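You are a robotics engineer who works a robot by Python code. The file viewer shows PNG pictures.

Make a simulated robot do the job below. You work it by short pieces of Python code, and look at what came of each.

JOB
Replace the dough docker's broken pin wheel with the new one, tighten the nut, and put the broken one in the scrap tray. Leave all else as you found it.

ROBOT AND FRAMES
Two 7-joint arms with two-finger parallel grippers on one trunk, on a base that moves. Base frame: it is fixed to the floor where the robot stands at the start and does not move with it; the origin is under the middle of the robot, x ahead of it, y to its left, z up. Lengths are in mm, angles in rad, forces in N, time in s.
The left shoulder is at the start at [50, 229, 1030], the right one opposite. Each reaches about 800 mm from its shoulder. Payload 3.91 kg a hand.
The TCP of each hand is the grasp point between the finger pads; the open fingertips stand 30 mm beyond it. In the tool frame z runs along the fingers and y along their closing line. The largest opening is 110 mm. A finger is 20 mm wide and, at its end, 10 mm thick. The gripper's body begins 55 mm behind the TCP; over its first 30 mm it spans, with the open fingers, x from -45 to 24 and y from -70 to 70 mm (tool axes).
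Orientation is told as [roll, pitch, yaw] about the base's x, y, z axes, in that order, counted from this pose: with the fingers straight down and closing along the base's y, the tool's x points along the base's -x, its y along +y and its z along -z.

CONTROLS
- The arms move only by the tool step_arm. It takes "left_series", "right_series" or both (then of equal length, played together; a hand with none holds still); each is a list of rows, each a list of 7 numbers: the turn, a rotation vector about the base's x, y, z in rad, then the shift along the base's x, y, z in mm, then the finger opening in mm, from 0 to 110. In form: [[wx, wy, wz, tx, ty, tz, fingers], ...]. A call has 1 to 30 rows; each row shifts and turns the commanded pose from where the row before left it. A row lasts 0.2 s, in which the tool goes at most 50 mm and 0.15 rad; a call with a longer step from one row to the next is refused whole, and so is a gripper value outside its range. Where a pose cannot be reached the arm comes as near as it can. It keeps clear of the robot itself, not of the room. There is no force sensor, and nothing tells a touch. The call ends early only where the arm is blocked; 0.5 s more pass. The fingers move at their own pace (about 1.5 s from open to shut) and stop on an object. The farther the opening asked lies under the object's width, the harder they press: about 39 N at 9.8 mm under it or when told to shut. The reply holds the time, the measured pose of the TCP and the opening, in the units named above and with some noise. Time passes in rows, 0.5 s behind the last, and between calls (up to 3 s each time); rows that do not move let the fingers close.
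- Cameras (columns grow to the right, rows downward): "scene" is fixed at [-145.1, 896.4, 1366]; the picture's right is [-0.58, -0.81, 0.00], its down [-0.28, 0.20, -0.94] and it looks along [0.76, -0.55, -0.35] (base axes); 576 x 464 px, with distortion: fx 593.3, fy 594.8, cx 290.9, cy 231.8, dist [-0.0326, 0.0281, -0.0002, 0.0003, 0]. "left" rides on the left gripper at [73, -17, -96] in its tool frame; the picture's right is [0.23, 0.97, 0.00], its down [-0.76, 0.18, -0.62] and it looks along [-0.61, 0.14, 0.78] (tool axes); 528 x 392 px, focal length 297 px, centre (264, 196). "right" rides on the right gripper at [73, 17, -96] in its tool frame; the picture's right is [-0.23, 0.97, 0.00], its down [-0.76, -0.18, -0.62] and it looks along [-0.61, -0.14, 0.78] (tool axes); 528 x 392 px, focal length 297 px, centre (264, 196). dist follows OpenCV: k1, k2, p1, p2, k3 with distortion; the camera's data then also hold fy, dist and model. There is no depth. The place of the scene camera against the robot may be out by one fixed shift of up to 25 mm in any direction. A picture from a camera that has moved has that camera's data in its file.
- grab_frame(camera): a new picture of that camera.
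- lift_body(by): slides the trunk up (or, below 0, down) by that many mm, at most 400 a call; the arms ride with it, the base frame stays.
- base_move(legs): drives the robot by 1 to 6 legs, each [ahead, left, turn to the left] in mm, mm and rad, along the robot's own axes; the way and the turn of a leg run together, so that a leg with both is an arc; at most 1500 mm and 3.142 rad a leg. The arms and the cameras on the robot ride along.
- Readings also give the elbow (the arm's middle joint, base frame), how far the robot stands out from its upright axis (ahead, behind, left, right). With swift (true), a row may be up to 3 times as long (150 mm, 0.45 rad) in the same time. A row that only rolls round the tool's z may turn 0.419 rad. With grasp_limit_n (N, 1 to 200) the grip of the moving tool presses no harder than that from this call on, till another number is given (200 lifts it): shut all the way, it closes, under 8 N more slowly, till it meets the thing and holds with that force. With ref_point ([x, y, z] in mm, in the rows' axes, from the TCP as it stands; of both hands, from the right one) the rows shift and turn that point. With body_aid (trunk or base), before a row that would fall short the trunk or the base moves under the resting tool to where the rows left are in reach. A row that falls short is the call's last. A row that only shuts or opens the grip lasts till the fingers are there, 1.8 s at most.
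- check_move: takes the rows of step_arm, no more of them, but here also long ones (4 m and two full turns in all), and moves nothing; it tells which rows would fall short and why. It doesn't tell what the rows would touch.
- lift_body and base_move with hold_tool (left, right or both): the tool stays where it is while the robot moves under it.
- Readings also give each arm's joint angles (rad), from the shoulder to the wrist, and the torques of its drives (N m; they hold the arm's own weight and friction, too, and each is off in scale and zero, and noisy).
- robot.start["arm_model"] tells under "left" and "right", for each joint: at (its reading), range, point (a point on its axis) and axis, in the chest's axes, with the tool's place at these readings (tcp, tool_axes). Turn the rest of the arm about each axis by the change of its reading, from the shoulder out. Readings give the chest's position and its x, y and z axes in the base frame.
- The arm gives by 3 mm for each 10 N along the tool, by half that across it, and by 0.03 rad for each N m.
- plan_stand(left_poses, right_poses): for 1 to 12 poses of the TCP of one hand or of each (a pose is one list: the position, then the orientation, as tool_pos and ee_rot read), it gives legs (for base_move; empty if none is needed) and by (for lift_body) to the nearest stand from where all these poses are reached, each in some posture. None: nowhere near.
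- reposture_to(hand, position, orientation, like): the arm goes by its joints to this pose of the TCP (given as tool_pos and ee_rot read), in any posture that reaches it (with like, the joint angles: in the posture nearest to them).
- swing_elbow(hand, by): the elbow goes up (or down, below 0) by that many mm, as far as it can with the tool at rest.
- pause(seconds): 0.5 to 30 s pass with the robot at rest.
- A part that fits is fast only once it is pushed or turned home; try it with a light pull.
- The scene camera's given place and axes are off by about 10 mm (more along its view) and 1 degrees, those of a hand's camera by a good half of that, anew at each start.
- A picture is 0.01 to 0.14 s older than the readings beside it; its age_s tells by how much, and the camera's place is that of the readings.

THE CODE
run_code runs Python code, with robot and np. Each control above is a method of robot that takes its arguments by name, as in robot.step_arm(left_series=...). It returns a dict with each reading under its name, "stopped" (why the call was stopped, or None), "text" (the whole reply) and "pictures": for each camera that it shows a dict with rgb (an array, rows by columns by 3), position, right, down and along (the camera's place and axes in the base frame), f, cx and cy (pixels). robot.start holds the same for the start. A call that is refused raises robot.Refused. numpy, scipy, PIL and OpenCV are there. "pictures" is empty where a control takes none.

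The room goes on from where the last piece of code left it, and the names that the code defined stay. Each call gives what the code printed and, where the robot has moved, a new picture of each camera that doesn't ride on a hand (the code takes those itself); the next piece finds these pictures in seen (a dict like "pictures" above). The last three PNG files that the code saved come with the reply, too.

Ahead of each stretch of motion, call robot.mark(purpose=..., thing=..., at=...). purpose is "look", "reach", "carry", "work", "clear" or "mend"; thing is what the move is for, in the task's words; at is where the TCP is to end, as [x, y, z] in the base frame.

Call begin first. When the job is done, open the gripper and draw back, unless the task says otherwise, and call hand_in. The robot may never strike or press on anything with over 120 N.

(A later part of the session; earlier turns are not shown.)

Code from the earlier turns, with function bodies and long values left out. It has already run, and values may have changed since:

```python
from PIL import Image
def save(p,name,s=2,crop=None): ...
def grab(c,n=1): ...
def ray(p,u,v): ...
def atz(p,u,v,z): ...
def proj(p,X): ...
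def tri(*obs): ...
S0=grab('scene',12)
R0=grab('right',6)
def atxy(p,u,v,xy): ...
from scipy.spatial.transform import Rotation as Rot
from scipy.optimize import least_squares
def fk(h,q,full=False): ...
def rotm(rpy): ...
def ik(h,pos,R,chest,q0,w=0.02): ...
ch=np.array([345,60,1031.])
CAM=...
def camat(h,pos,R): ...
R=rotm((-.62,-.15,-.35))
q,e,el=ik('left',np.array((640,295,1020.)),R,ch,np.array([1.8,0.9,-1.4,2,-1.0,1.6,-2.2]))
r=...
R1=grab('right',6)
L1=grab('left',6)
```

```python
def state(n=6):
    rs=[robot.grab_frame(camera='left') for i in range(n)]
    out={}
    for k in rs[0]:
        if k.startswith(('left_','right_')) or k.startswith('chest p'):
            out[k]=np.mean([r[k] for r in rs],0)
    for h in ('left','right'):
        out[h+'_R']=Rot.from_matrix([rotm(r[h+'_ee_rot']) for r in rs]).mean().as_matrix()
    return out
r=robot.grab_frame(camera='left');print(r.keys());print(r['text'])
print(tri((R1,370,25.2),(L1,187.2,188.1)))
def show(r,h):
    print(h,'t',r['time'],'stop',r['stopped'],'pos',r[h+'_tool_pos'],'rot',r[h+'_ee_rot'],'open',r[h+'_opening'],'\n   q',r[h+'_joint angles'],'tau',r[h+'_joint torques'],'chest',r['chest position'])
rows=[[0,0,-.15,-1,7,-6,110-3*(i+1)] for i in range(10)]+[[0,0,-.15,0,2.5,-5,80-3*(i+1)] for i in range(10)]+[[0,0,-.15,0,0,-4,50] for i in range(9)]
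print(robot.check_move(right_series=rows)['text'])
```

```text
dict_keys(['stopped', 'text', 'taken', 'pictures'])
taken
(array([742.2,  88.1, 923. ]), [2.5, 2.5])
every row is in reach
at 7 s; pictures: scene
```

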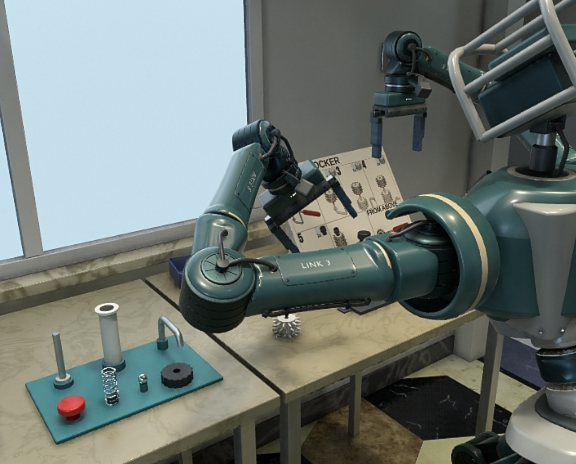

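```python
robot.mark(purpose='reach',thing='nut of the dough docker',at=[741,88,935])
r=robot.step_arm(right_series=rows[:10]);show(r,'right');R2=grab('right',6);r2=r
r=robot.step_arm(right_series=rows[10:20]);show(r,'right');R3=grab('right',6);r3=r
save(R2,'r2.png');save(R3,'r3.png')
print(proj(R2,[742,88,923]),proj(R3,[742,88,923]))
```

```text
right t 9.3 stop None pos [741.5, 63.1, 1054.3] rot [0.001, -0.001, -1.494] open 80.0 
   q [2.279, 0.213, -1.787, 1.515, -0.881, 1.58, -0.415] tau [9.26, 1.53, 4.11, -2.9, 0.13, -0.03, -0.34] chest [338.3, 58.7, 1032.5]
right t 11.8 stop None pos [740.1, 87.1, 1002.8] rot [0.005, 0.001, -2.997] open 50.1 
   q [2.424, 0.058, -2.094, 1.548, -0.665, 1.297, 0.976] tau [8.86, 3.79, 2.98, -3.23, -0.01, -0.15, -0.34] chest [338.3, 59.0, 1032.7]
[[259.926  47.104]] [[262.552 110.783]]
at 12 s; pictures: scene, r2.png, r3.png
```

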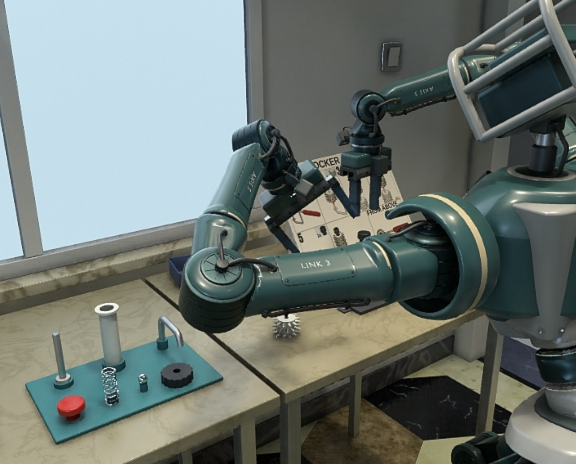

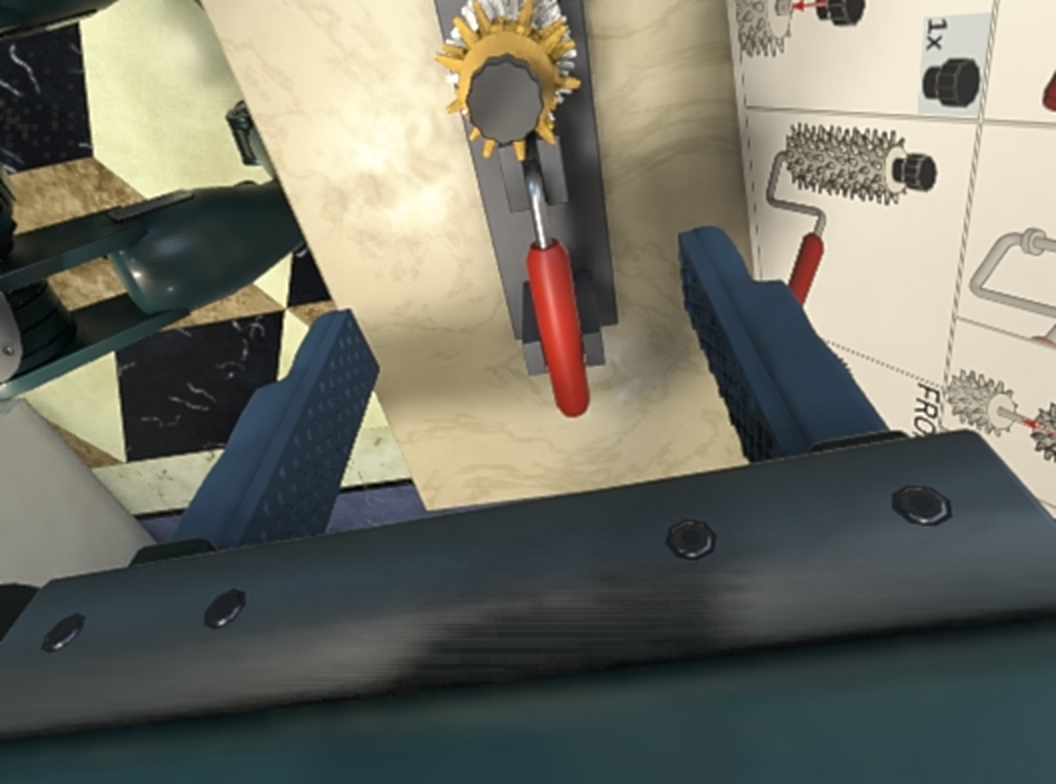

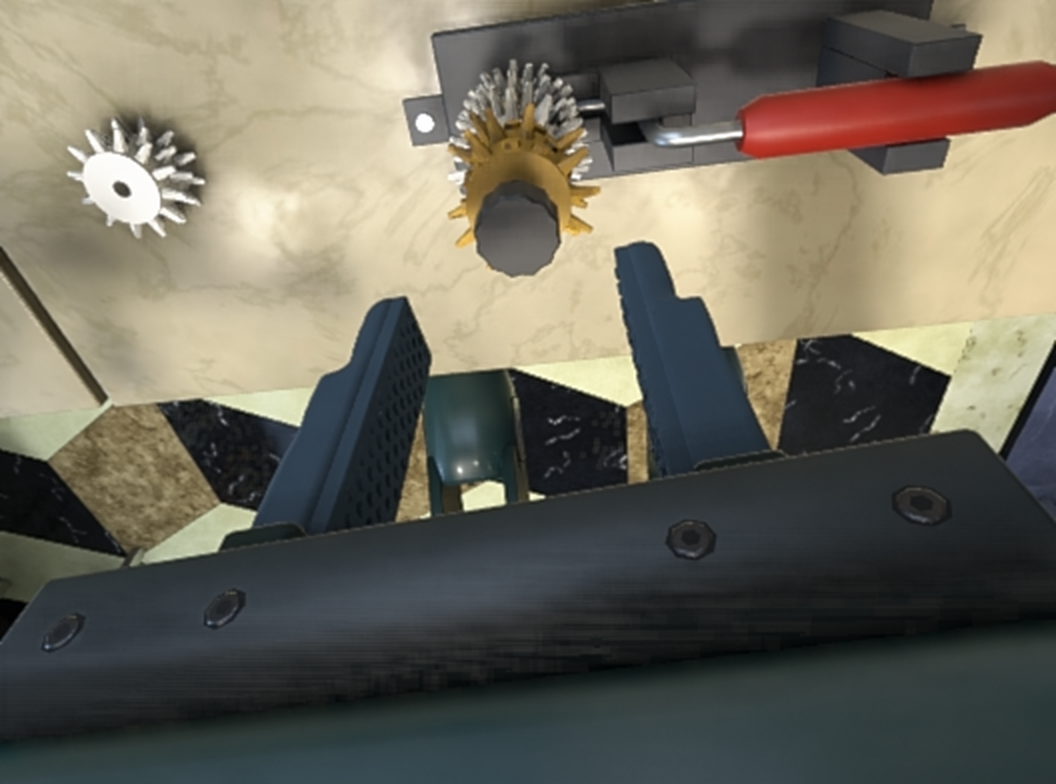

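```python
from PIL import ImageDraw
def zoom(p,name,box,s=8,pts=(),gain=1.0,gamma=1.0,grid=10):
    a=(255*np.clip(gain*(p['rgb']/255.)**gamma,0,1)).astype(np.uint8)
    im=Image.fromarray(a).crop(box);im=im.resize((im.width*s,im.height*s),Image.BICUBIC)
    d=ImageDraw.Draw(im)
    for u in range(-(-box[0]//grid)*grid,box[2],grid):
        d.line([((u-box[0])*s,0),((u-box[0])*s,8)],fill=(0,255,0));d.text(((u-box[0])*s+2,8),str(u),fill=(0,255,0))
    for v in range(-(-box[1]//grid)*grid,box[3],grid):
        d.line([(0,(v-box[1])*s),(8,(v-box[1])*s)],fill=(0,255,0));d.text((10,(v-box[1])*s-5),str(v),fill=(0,255,0))
    for u,v in pts:
        x,y=(u-box[0])*s,(v-box[1])*s; d.ellipse([x-2,y-2,x+2,y+2],fill=(255,0,255))
    if name: im.save(name)
    return im
zoom(R1,'a.png',(160,0,400,100),6,gamma=.8)
zoom(R2,'b.png',(200,0,380,215),6,gamma=.8)
zoom(R3,'c.png',(170,0,410,200),6,gamma=.8)
```

```text
at 12 s; pictures: a.png, b.png, c.png
```

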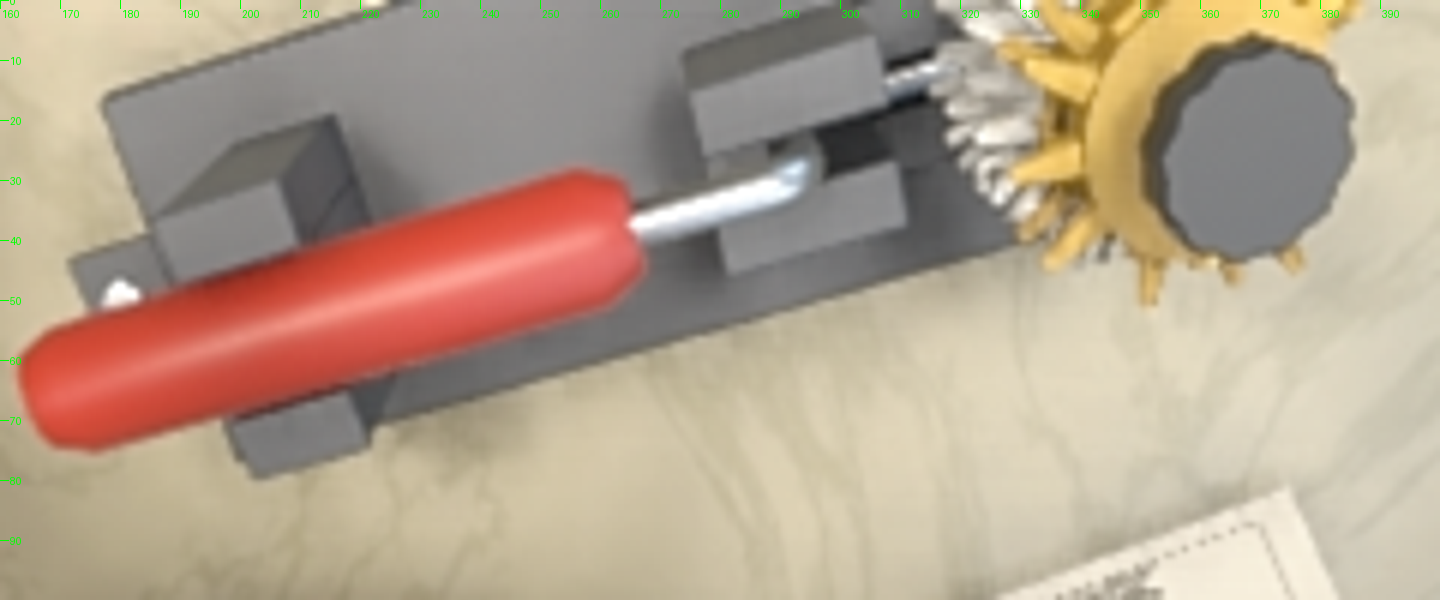

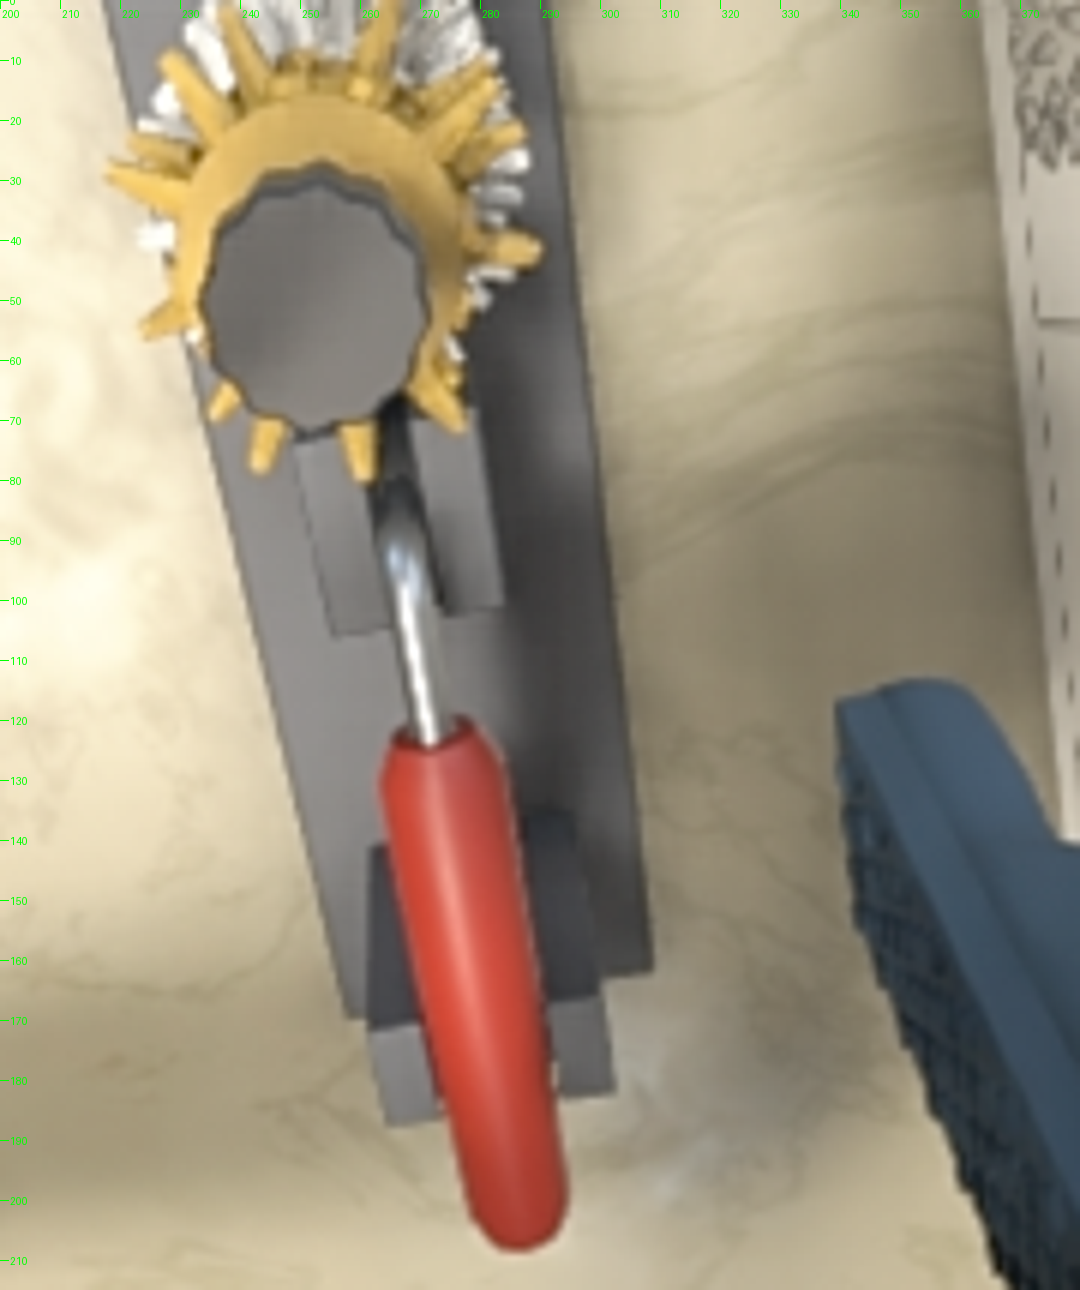

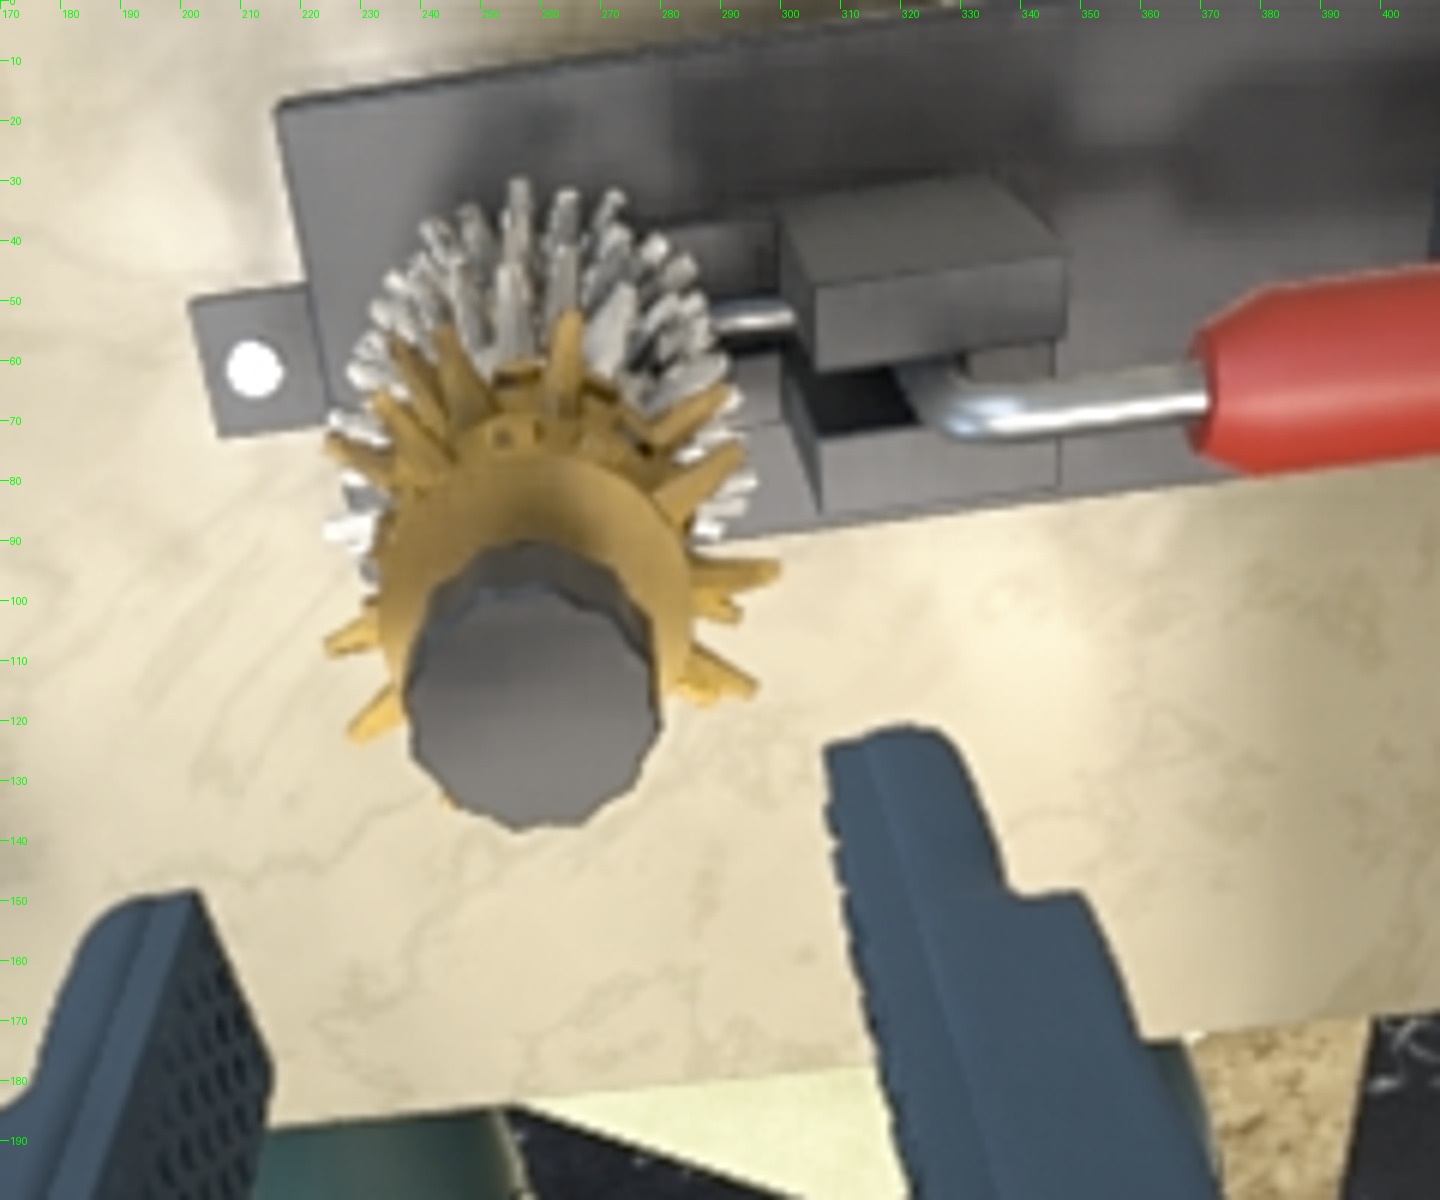

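```python
def toolpose(h,p):
    A=np.array([p['right'],p['down'],p['along']])   # A = CR @ R.T
    U,_,Vt=np.linalg.svd(A.T@CAM[h]['R']);R=U@Vt
    return np.array(p['position'])-R@CAM[h]['p'],R
OBS=[]
def add(h,p,x0,y0,s,d,sig=.5):
    for k,(u,v) in d.items(): OBS.append((h,p,k,x0+u/s,y0+v/s,sig))
add('right',R1,160,0,6,dict(nut=(1259,152),nb_mm=(690,90),nb_pm=(877,38),fb_m=(728,275),fb_p=(907,224),fb_pi=(897,162),np_m=(155,220),np_p=(280,180),fp_m=(255,479),fp_p=(370,446),pl_mm=(102,102),sc_m=(120,294)))
add('right',R2,200,0,6,dict(nut=(315,308),nb_mm=(332,636),nb_pm=(295,445),fb_m=(504,605),np_p=(369,1033),np_m=(387,1127),fp_p=(601,995),fp_m=(616,1092),pl_mm=(346,1018)))
add('right',R3,170,0,6,dict(nut=(533,708),fb_p=(816,287),fb_m=(1066,252),fb_pi=(818,371),nb_pm=(822,513),nb_mm=(1060,487),pl_pp=(277,107),sc_p=(254,369)))
add('right',R3,0,0,2,dict(wheel=(121.5,188.5),np_p=(886,173),np_m=(944,167),fp_m=(980,35)),.8)
add('right',R0,0,0,1,dict(wheel=(515.2,181.3),sc_m=(276.7,218.2),pl_mm=(278.5,203.5)),1.)
add('right',R1,0,0,2,dict(card=(750,163)),.8)
add('left',L1,0,0,1,dict(nut=(187.2,188.1),sc_p=(295,140),pl_pp=(290.3,162.4),pl_mm=(180.5,106),nb_pm=(216.9,140),wheel=(403.1,162),card=(299,201)),.8)
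# finger tip corners: (hand, sx, y, u, v)
FT=[('right',1,25,307.3,124.3),('right',1,-25,203,148.3),('right',-1,-25,215.7,178.3),('right',1,40,339.3,117.3),('right',1,-40,174.5,155),('right',-1,-40,190,185),
    ('right',1,55,373.5,109.5),('right',-1,55,374,142.5),('right',1,-55,148.5,161),('right',-1,-55,164,190),
    ('left',1,-55,153,114),('left',-1,-55,153,149),('left',1,55,374.5,160),('left',-1,55,358.5,188)]
def corr(h,p,m):
    T,R=toolpose(h,p); CR=Rot.from_rotvec(m[3:6]).as_matrix()@CAM[h]['R']; A=CR@R.T
    q=dict(p);q.update(position=T+R@(CAM[h]['p']+m[:3]),right=A[0],down=A[1],along=A[2]);return q
def toolcam(h,m):
    CR=Rot.from_rotvec(m[3:6]).as_matrix()@CAM[h]['R']
    return dict(position=CAM[h]['p']+m[:3],right=CR[0],down=CR[1],along=CR[2],f=297.3,cx=264.,cy=196.)
def BA(usef=True,verbose=True):
    global M,X
    names=sorted({o[2] for o in OBS})
    x0=np.r_[np.zeros(12),10,30,np.concatenate([tri(*[(o[1],o[3],o[4]) for o in OBS if o[2]==n])[0] for n in names])]
    def f(x):
        m={'left':x[:6],'right':x[6:12]};res=[]
        for h,p,k,u,v,s in OBS:
            i=14+3*names.index(k);res+=list((proj(corr(h,p,m[h]),x[i:i+3])[0]-(u,v))/s)
        if usef:
          for h,sx,y,u,v in FT: res+=list((proj(toolcam(h,m[h]),[sx*x[12],y,x[13]])[0]-(u,v))/1.0)
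        res+=list(x[:12]/np.array([4,4,4,.01,.01,.01]*2))+[(x[12]-10)/1,(x[13]-30)/.7]
        return np.array(res)
    s=least_squares(f,x0);x=s.x;M={'left':x[:6],'right':x[6:12]};X={n:x[14+3*i:17+3*i] for i,n in enumerate(names)}
    C=np.sqrt(np.diag(np.linalg.inv(s.jac.T@s.jac)))
    if verbose:
        print('rms',np.sqrt(np.mean(s.fun**2)),M,x[12:14],C[:12])
        for i,n in enumerate(names):print(n,X[n].round(1),C[14+3*i:17+3*i].round(1))
        print([(o[2],s.fun[2*i:2*i+2].round(1)) for i,o in enumerate(OBS) if np.abs(s.fun[2*i:2*i+2]).max()>2])
BA(False);BA(True)
print(toolpose('right',R3),toolpose('right',R2)[0])
```

```text
rms 0.5074937403813403 {'left': array([ 4.475,  0.345, -3.74 , -0.006,  0.007,  0.   ]), 'right': array([-2.674,  3.565,  2.032, -0.012,  0.013, -0.011])} [10. 30.] [2.649 2.681 2.762 0.005 0.007 0.005 0.757 0.549 3.194 0.003 0.002 0.003]
card [848.7 137.  761.3] [1.4 1.1 4.7]
fb_m [756.6  13.9 828.2] [0.3 0.5 3.9]
fb_p [755.9  48.4 829. ] [0.4 0.3 4. ]
fb_pi [745.1  48.2 829.3] [0.4 0.4 4. ]
fp_m [766.3 -83.7 847.3] [0.5 1.  3.8]
fp_p [765.7 -59.9 847.5] [0.6 1.  4. ]
nb_mm [724.9  13.  827.8] [0.4 0.5 3.8]
nb_pm [724.8  47.6 827.9] [0.4 0.3 3.7]
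np_m [719.1 -84.7 848.1] [0.5 1.  3.8]
np_p [718.9 -61.2 847.8] [0.5 0.9 3.7]
nut [739.6  88.  924.8] [0.3 0.3 3.2]
pl_mm [ 704.4 -110.6  761.6] [0.7 1.1 4.2]
pl_pp [777.6 127.8 761.8] [0.5 0.7 4.3]
sc_m [ 741.5 -123.2  757.5] [1.  1.3 5. ]
sc_p [738.6 140.  761.5] [0.6 0.7 4.2]
wheel [729.7 297.1 790.1] [1.1 1.4 4. ]
[]
rms 0.5925084221900164 {'left': array([ 1.597,  1.526, -4.637, -0.008,  0.015, -0.002]), 'right': array([-3.161,  3.783, -1.416, -0.013,  0.014, -0.013])} [ 9.125 30.331] [0.591 0.66  0.935 0.003 0.004 0.003 0.423 0.293 0.77  0.002 0.002 0.002]
card [848.1 136.2 766.8] [1.3 1.  2.6]
fb_m [756.6  14.1 832.7] [0.3 0.4 2.1]
fb_p [755.9  48.4 833.7] [0.3 0.3 2.2]
fb_pi [745.1  48.2 833.8] [0.4 0.3 2.2]
fp_m [766.  -83.3 851.6] [0.4 0.9 2. ]
fp_p [765.6 -59.7 851.4] [0.5 0.9 2.3]
nb_mm [725.   13.2 832.2] [0.4 0.4 2. ]
nb_pm [724.9  47.7 832.2] [0.4 0.3 1.7]
np_m [718.9 -84.3 852.3] [0.5 0.9 1.9]
np_p [718.8 -60.8 852. ] [0.4 0.8 1.9]
nut [739.7  87.9 928.9] [0.3 0.2 1. ]
pl_mm [ 704.2 -110.2  765.6] [0.6 1.  2.4]
pl_pp [777.7 127.4 766.9] [0.5 0.6 2.2]
sc_m [ 741.4 -123.3  760.4] [1.  1.3 3.7]
sc_p [738.9 139.6 766.5] [0.6 0.6 2. ]
wheel [730.4 295.8 794.9] [0.8 0.8 1.4]
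[]
(array([ 740.46 ,   87.488, 1003.888]), array([[ 0.99 ,  0.143,  0.002],
       [ 0.143, -0.99 , -0.004],
       [ 0.002,  0.005, -1.   ]])) [ 740.749   61.165 1053.001]
at 12 s; pictures: none, as the robot has not moved
```

```python
for i in range(5):
    p=robot.grab_frame(camera='right')['pictures']['right'];print(toolpose('right',p)[0],p['right'])
def circ(c,r,n=36): 
    a=np.linspace(0,2*np.pi,n,endpoint=False);return np.array(c)+np.c_[r*np.cos(a),r*np.sin(a),0*a]
def C(h,p): return corr(h,p,M[h])
ax=X['nut'][:2]
def ov(h,p,rings): return np.vstack([proj(C(h,p),circ(c,r)) for c,r in rings])
rings=[((*ax,929),13),((*ax,916),13),((*ax,904),8),((*ax,904),18),((*ax,868),18)]
zoom(R3,'a.png',(210,30,310,150),9,ov('right',R3,rings),gamma=.7)
zoom(L1,'b.png',(165,125,275,210),9,ov('left',L1,rings),gamma=.6)
w=X['wheel']
zoom(L1,'c.png',(365,115,455,195),9,ov('left',L1,[(w,18),(w,4),(w-[0,0,4],29),(w-[0,0,36],18)]))
```

```text
[ 740.46    87.488 1003.888] [-0.086 -0.996  0.004]
[ 740.46    87.488 1003.888] [-0.086 -0.996  0.004]
[ 740.46    87.488 1003.888] [-0.086 -0.996  0.004]
[ 740.46    87.488 1003.888] [-0.086 -0.996  0.004]
[ 740.46    87.488 1003.888] [-0.086 -0.996  0.004]
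at 12 s; pictures: a.png, b.png, c.png
```

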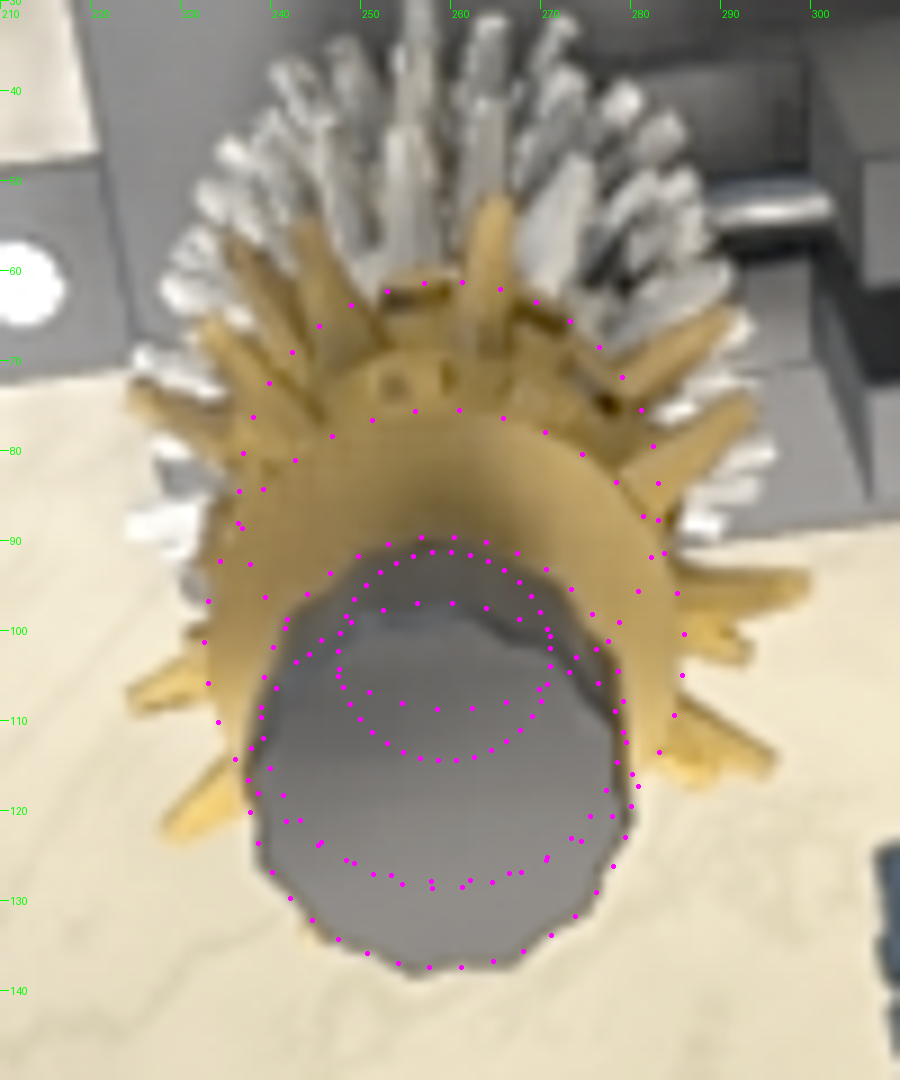

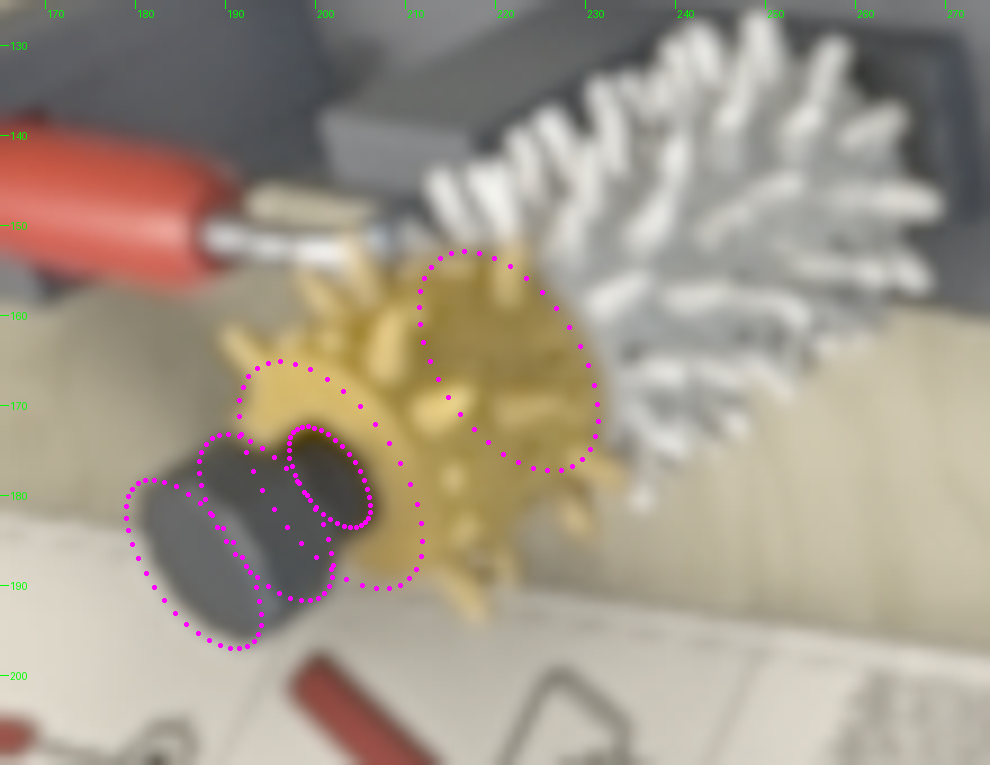

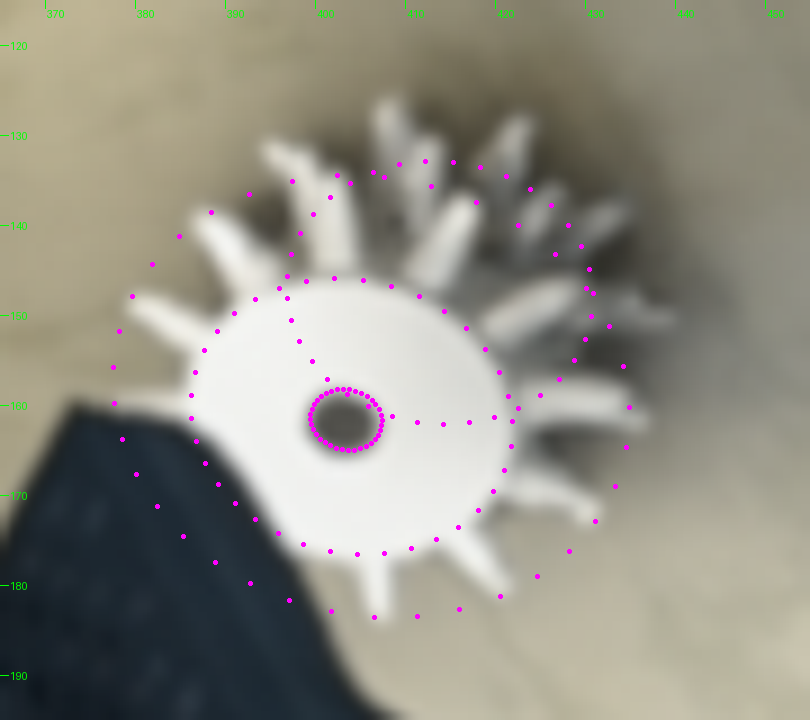

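```python
d=(np.array([739.7,87.9,940.5])-[740.5,87.7,1003.4])/12
rows=[[0,0,-.15,*d.tolist(),50-0.5*(i+1)] for i in range(12)]
print(robot.check_move(right_series=rows)['text'])
r=robot.step_arm(right_series=rows);show(r,'right');R4=grab('right',4);L4=grab('left',4);r4=r
print(toolpose('right',R4)[0])
zoom(R4,'a.png',(180,100,340,240),7,ov('right',R4,rings[:4]),gamma=.7)
zoom(L4,'b.png',(130,110,290,250),7,ov('left',L4,rings[:2]),gamma=.6)
```

```text
every row is in reach
right t 14.8 stop None pos [740.4, 86.4, 941.5] rot [0.001, 0.0, 1.492] open 43.7 
   q [2.546, -0.124, -2.391, 1.642, -0.372, 1.004, 2.566] tau [7.63, 4.99, 1.12, -3.67, 0.04, 0.06, -0.37] chest [339.1, 59.2, 1032.8]
[740.457  86.764 940.164]
at 15 s; pictures: scene, a.png, b.png
```

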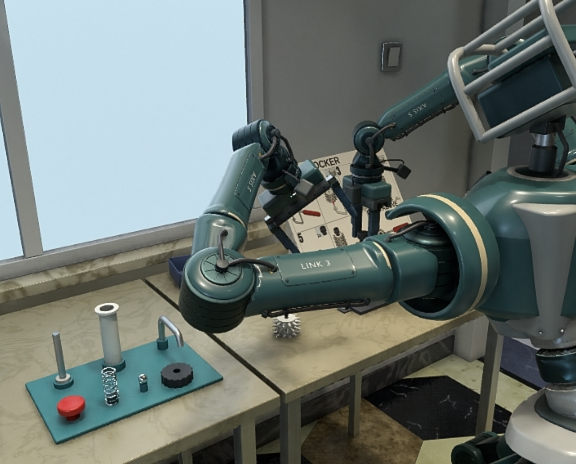

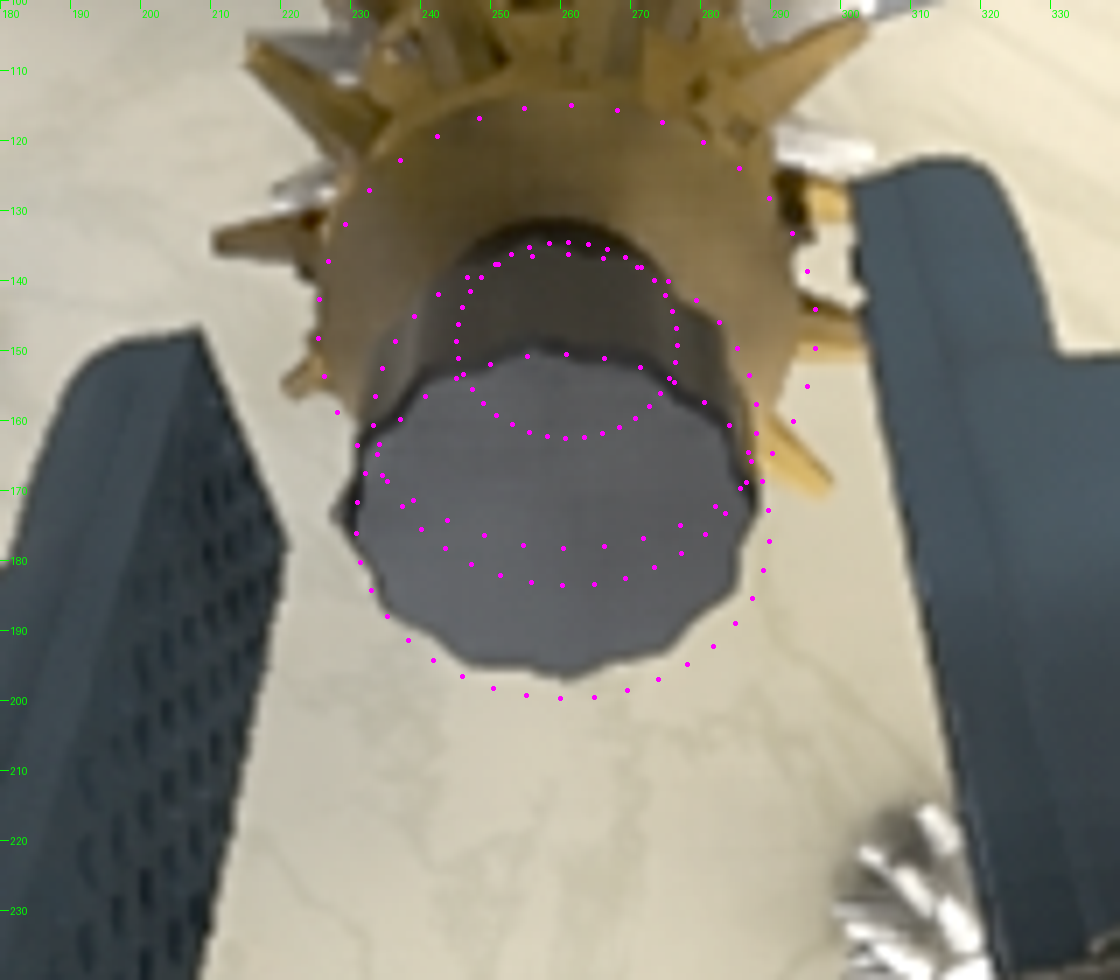

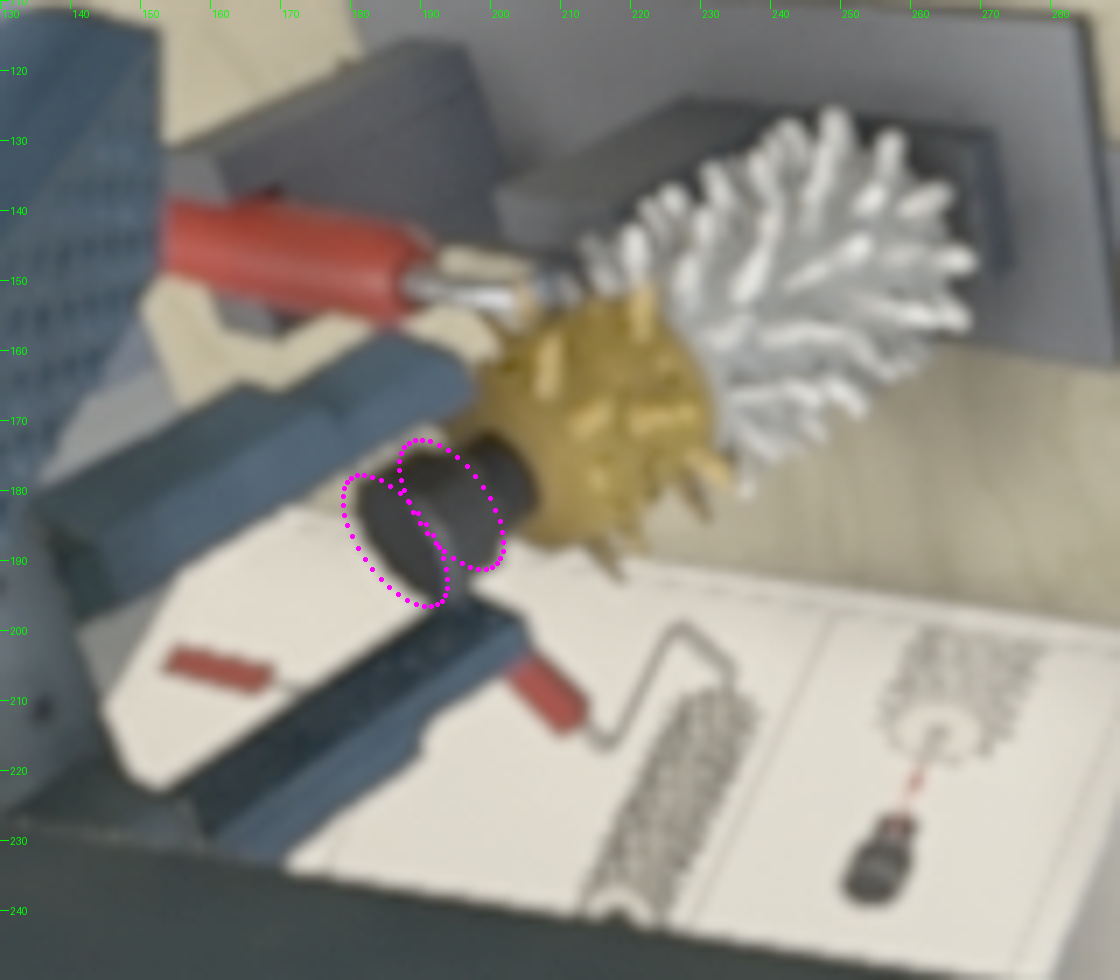

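```python
OBS.append(('right',R4,'nut',258.2,172.8,1.0))
FT+= [('right',1,22,301.2,126.2),('right',1,-22,208.5,146.7),('right',-1,-22,221,177.5)]
BA(True)
def intool(h,u,v,z):
    return atz(toolcam(h,M[h]),u,v,z)
for z in (10,11,12,13,14): print(z,intool('right',258.2,172.8,z), np.ptp(proj(toolcam('right',M['right']),circ(intool('right',258.2,172.8,z),13))[:,0]))
for p,(u,v) in [(R2,(252.5,51.3)),(R3,(258.8,118)),(R4,(258.2,172.8))]: print(atz(C('right',p),u,v,X['nut'][2]))
```

```text
rms 0.6674387779086958 {'left': array([ 1.25 ,  1.178, -4.803, -0.01 ,  0.013, -0.002]), 'right': array([-3.576,  3.954, -1.301, -0.015,  0.015, -0.012])} [ 9.099 30.287] [0.56  0.627 0.929 0.003 0.003 0.003 0.396 0.265 0.758 0.002 0.001 0.002]
card [848.  136.3 765.4] [1.3 1.  2.5]
fb_m [756.5  13.9 831.5] [0.3 0.4 1.9]
fb_p [755.8  48.3 832.4] [0.3 0.3 2.1]
fb_pi [745.   48.2 832.6] [0.4 0.3 2.1]
fp_m [766.  -83.6 850.4] [0.4 0.9 1.9]
fp_p [765.6 -60.  850.3] [0.5 0.9 2.2]
nb_mm [724.8  13.  831. ] [0.4 0.4 1.9]
nb_pm [724.8  47.6 831.1] [0.3 0.3 1.6]
np_m [718.8 -84.7 851.2] [0.5 0.8 1.8]
np_p [718.7 -61.1 851. ] [0.4 0.7 1.8]
nut [739.6  87.7 927.8] [0.2 0.2 0.9]
pl_mm [ 703.9 -110.8  763.9] [0.6 1.  2.3]
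pl_pp [777.7 127.7 765.7] [0.5 0.6 2.1]
sc_m [ 741.1 -123.7  759.7] [1.  1.3 3.7]
sc_p [738.9 139.9 765.4] [0.6 0.6 1.9]
wheel [730.3 296.2 794.2] [0.8 0.8 1.4]
[]
10 [ 1.791  0.77  10.   ] 60.478974561024984
11 [ 1.161  0.582 11.   ] 59.917523439264926
12 [ 0.531  0.394 12.   ] 59.36640079861246
13 [-0.099  0.206 13.   ] 58.825324231753456
14 [-0.73   0.018 14.   ] 58.29402153404621
[739.632  87.443 927.796]
[739.309  87.993 927.796]
[740.1    86.472 927.796]
at 15 s; pictures: none, as the robot has not moved
```

```python
robot.mark(purpose='work',thing='nut (unscrew)',at=[740,88,943])
r=robot.step_arm(right_series=[[0,0,0,0,0,0,0]]);show(r,'right');R5=grab('right',3);L5=grab('left',3)
r=robot.step_arm(right_series=[[0,0,.08,0,0,0,0]]+[[0,0,.14,0,0,.05,0]]*10);show(r,'right');R6=grab('right',3);L6=grab('left',3)
def side(ims,name):
    W=sum(i.width for i in ims);H=max(i.height for i in ims);o=Image.new('RGB',(W,H));x=0
    for i in ims:o.paste(i,(x,0));x+=i.width
    o.save(name)
side([zoom(p,None,(200,100,320,220),6,gamma=.7) for p in (R5,R6)],'a.png')
side([zoom(p,None,(150,130,270,230),6,gamma=.6) for p in (L5,L6)],'b.png')
```

```text
right t 15.6 stop None pos [740.4, 86.4, 941.5] rot [0.001, 0.0, 1.494] open 26.0 
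   q [2.546, -0.124, -2.391, 1.642, -0.372, 1.004, 2.564] tau [7.86, 4.6, 1.01, -3.66, 0.07, -0.03, -0.3] chest [339.1, 59.2, 1032.8]
right t 18.2 stop None pos [739.0, 87.2, 942.2] rot [-0.006, 0.005, 2.968] open 26.0 
   q [2.328, 0.061, -2.117, 1.649, -0.778, 1.159, 1.377] tau [9.85, 3.8, 2.92, -2.48, -0.01, 0.29, -0.3] chest [339.2, 59.3, 1032.8]
at 18 s; pictures: scene, a.png, b.png
```

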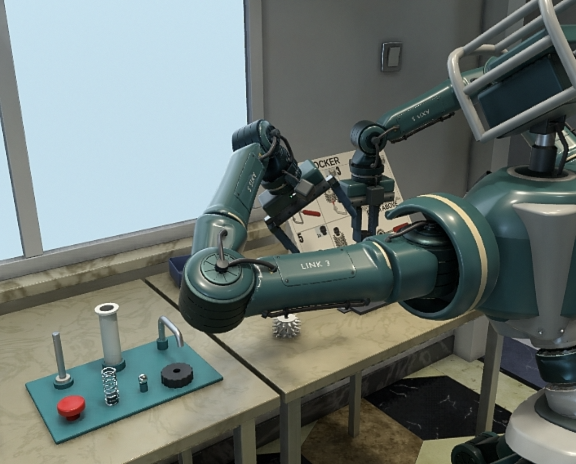

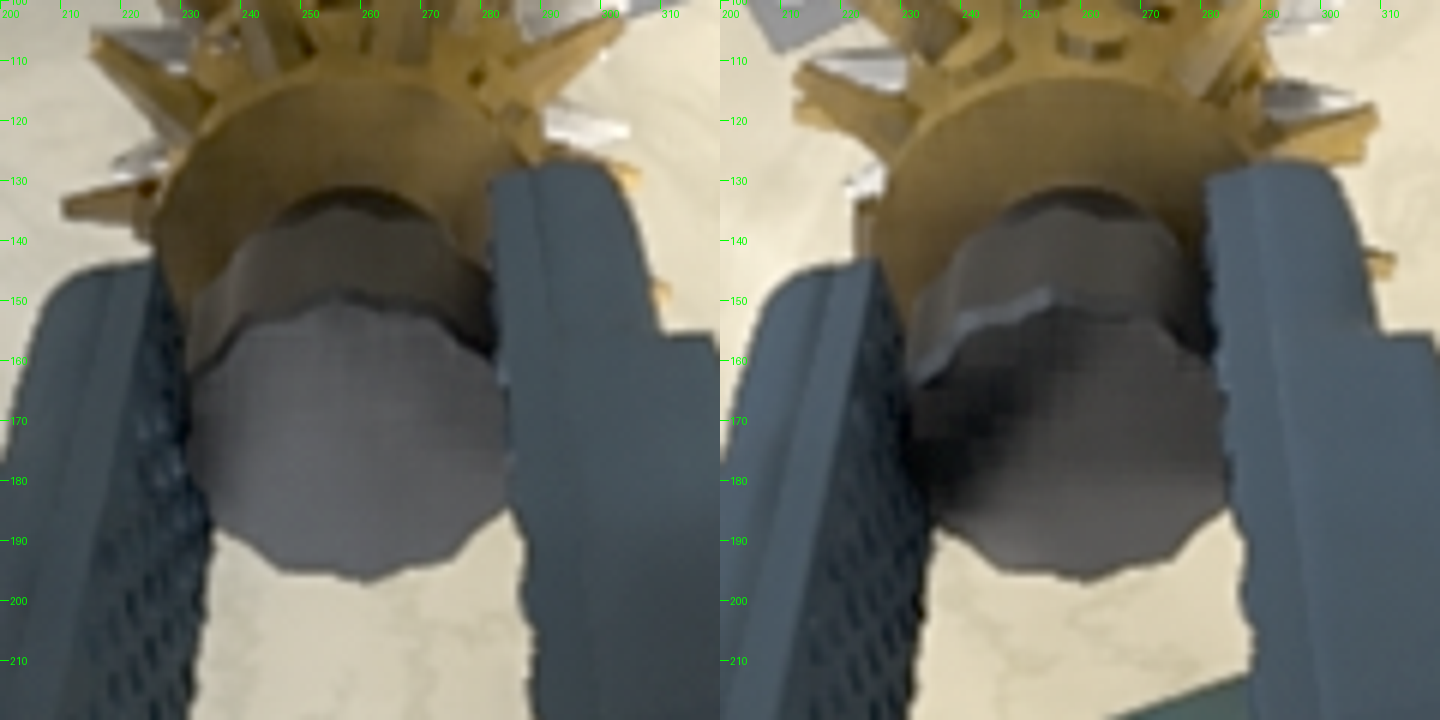

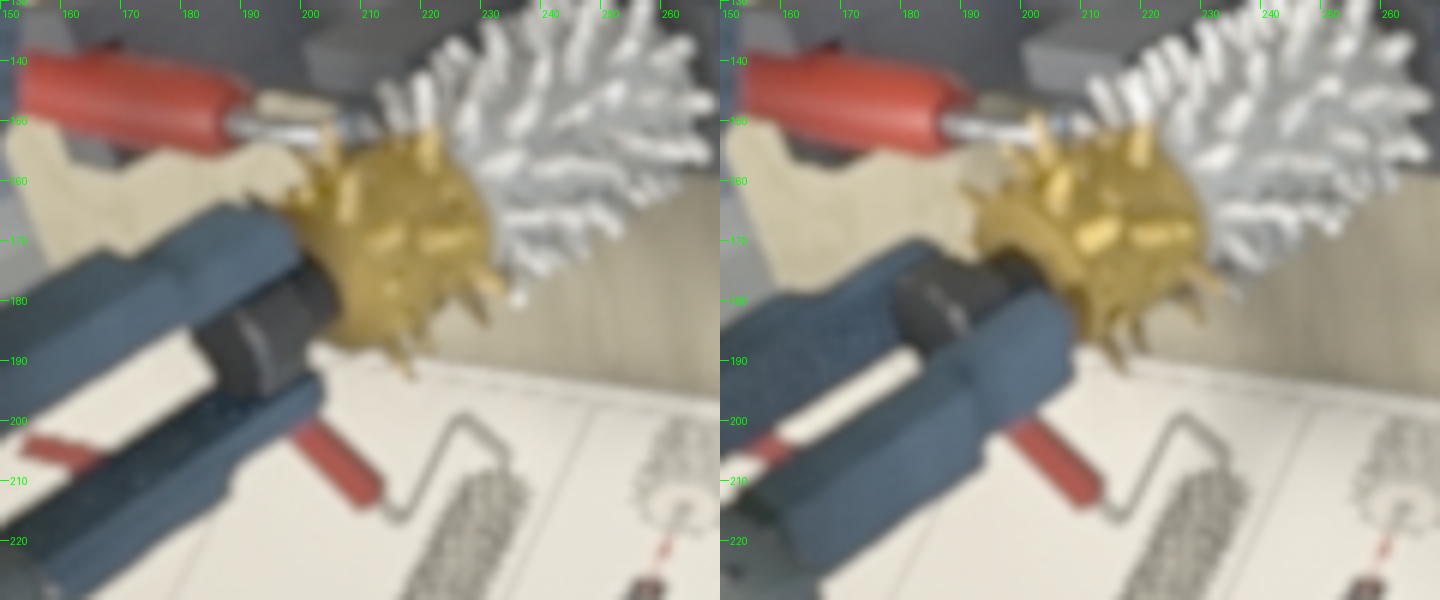

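```python
rows=[[0,0,.29,0,0,.1,0]]*14
print(robot.check_move(right_series=rows)['text'])
try:
    r=robot.step_arm(right_series=rows)
except robot.Refused as e:
    print(e); r=robot.step_arm(right_series=[[0,0,.145,0,0,.05,0]]*28)
show(r,'right');R7=grab('right',3);L7=grab('left',3)
side([zoom(p,None,(200,100,320,220),6,gamma=.7) for p in (R5,R7)],'a.png')
side([zoom(p,None,(150,130,270,230),6,gamma=.6) for p in (L5,L7)],'b.png')
for p in (R5,R6,R7):print(toolpose('right',p)[0])
```

```text
every row is in reach
right t 21.5 stop None pos [739.1, 86.8, 943.5] rot [0.004, 0.0, 0.75] open 26.0 
   q [1.866, 0.195, -1.588, 1.641, -1.276, 1.587, -2.438] tau [11.53, 1.49, 5.43, -0.75, -0.02, 0.03, -0.27] chest [338.0, 59.0, 1032.4]
[740.39   86.771 940.154]
[739.129  88.075 940.532]
[739.512  87.501 943.649]
at 21 s; pictures: scene, a.png, b.png
```

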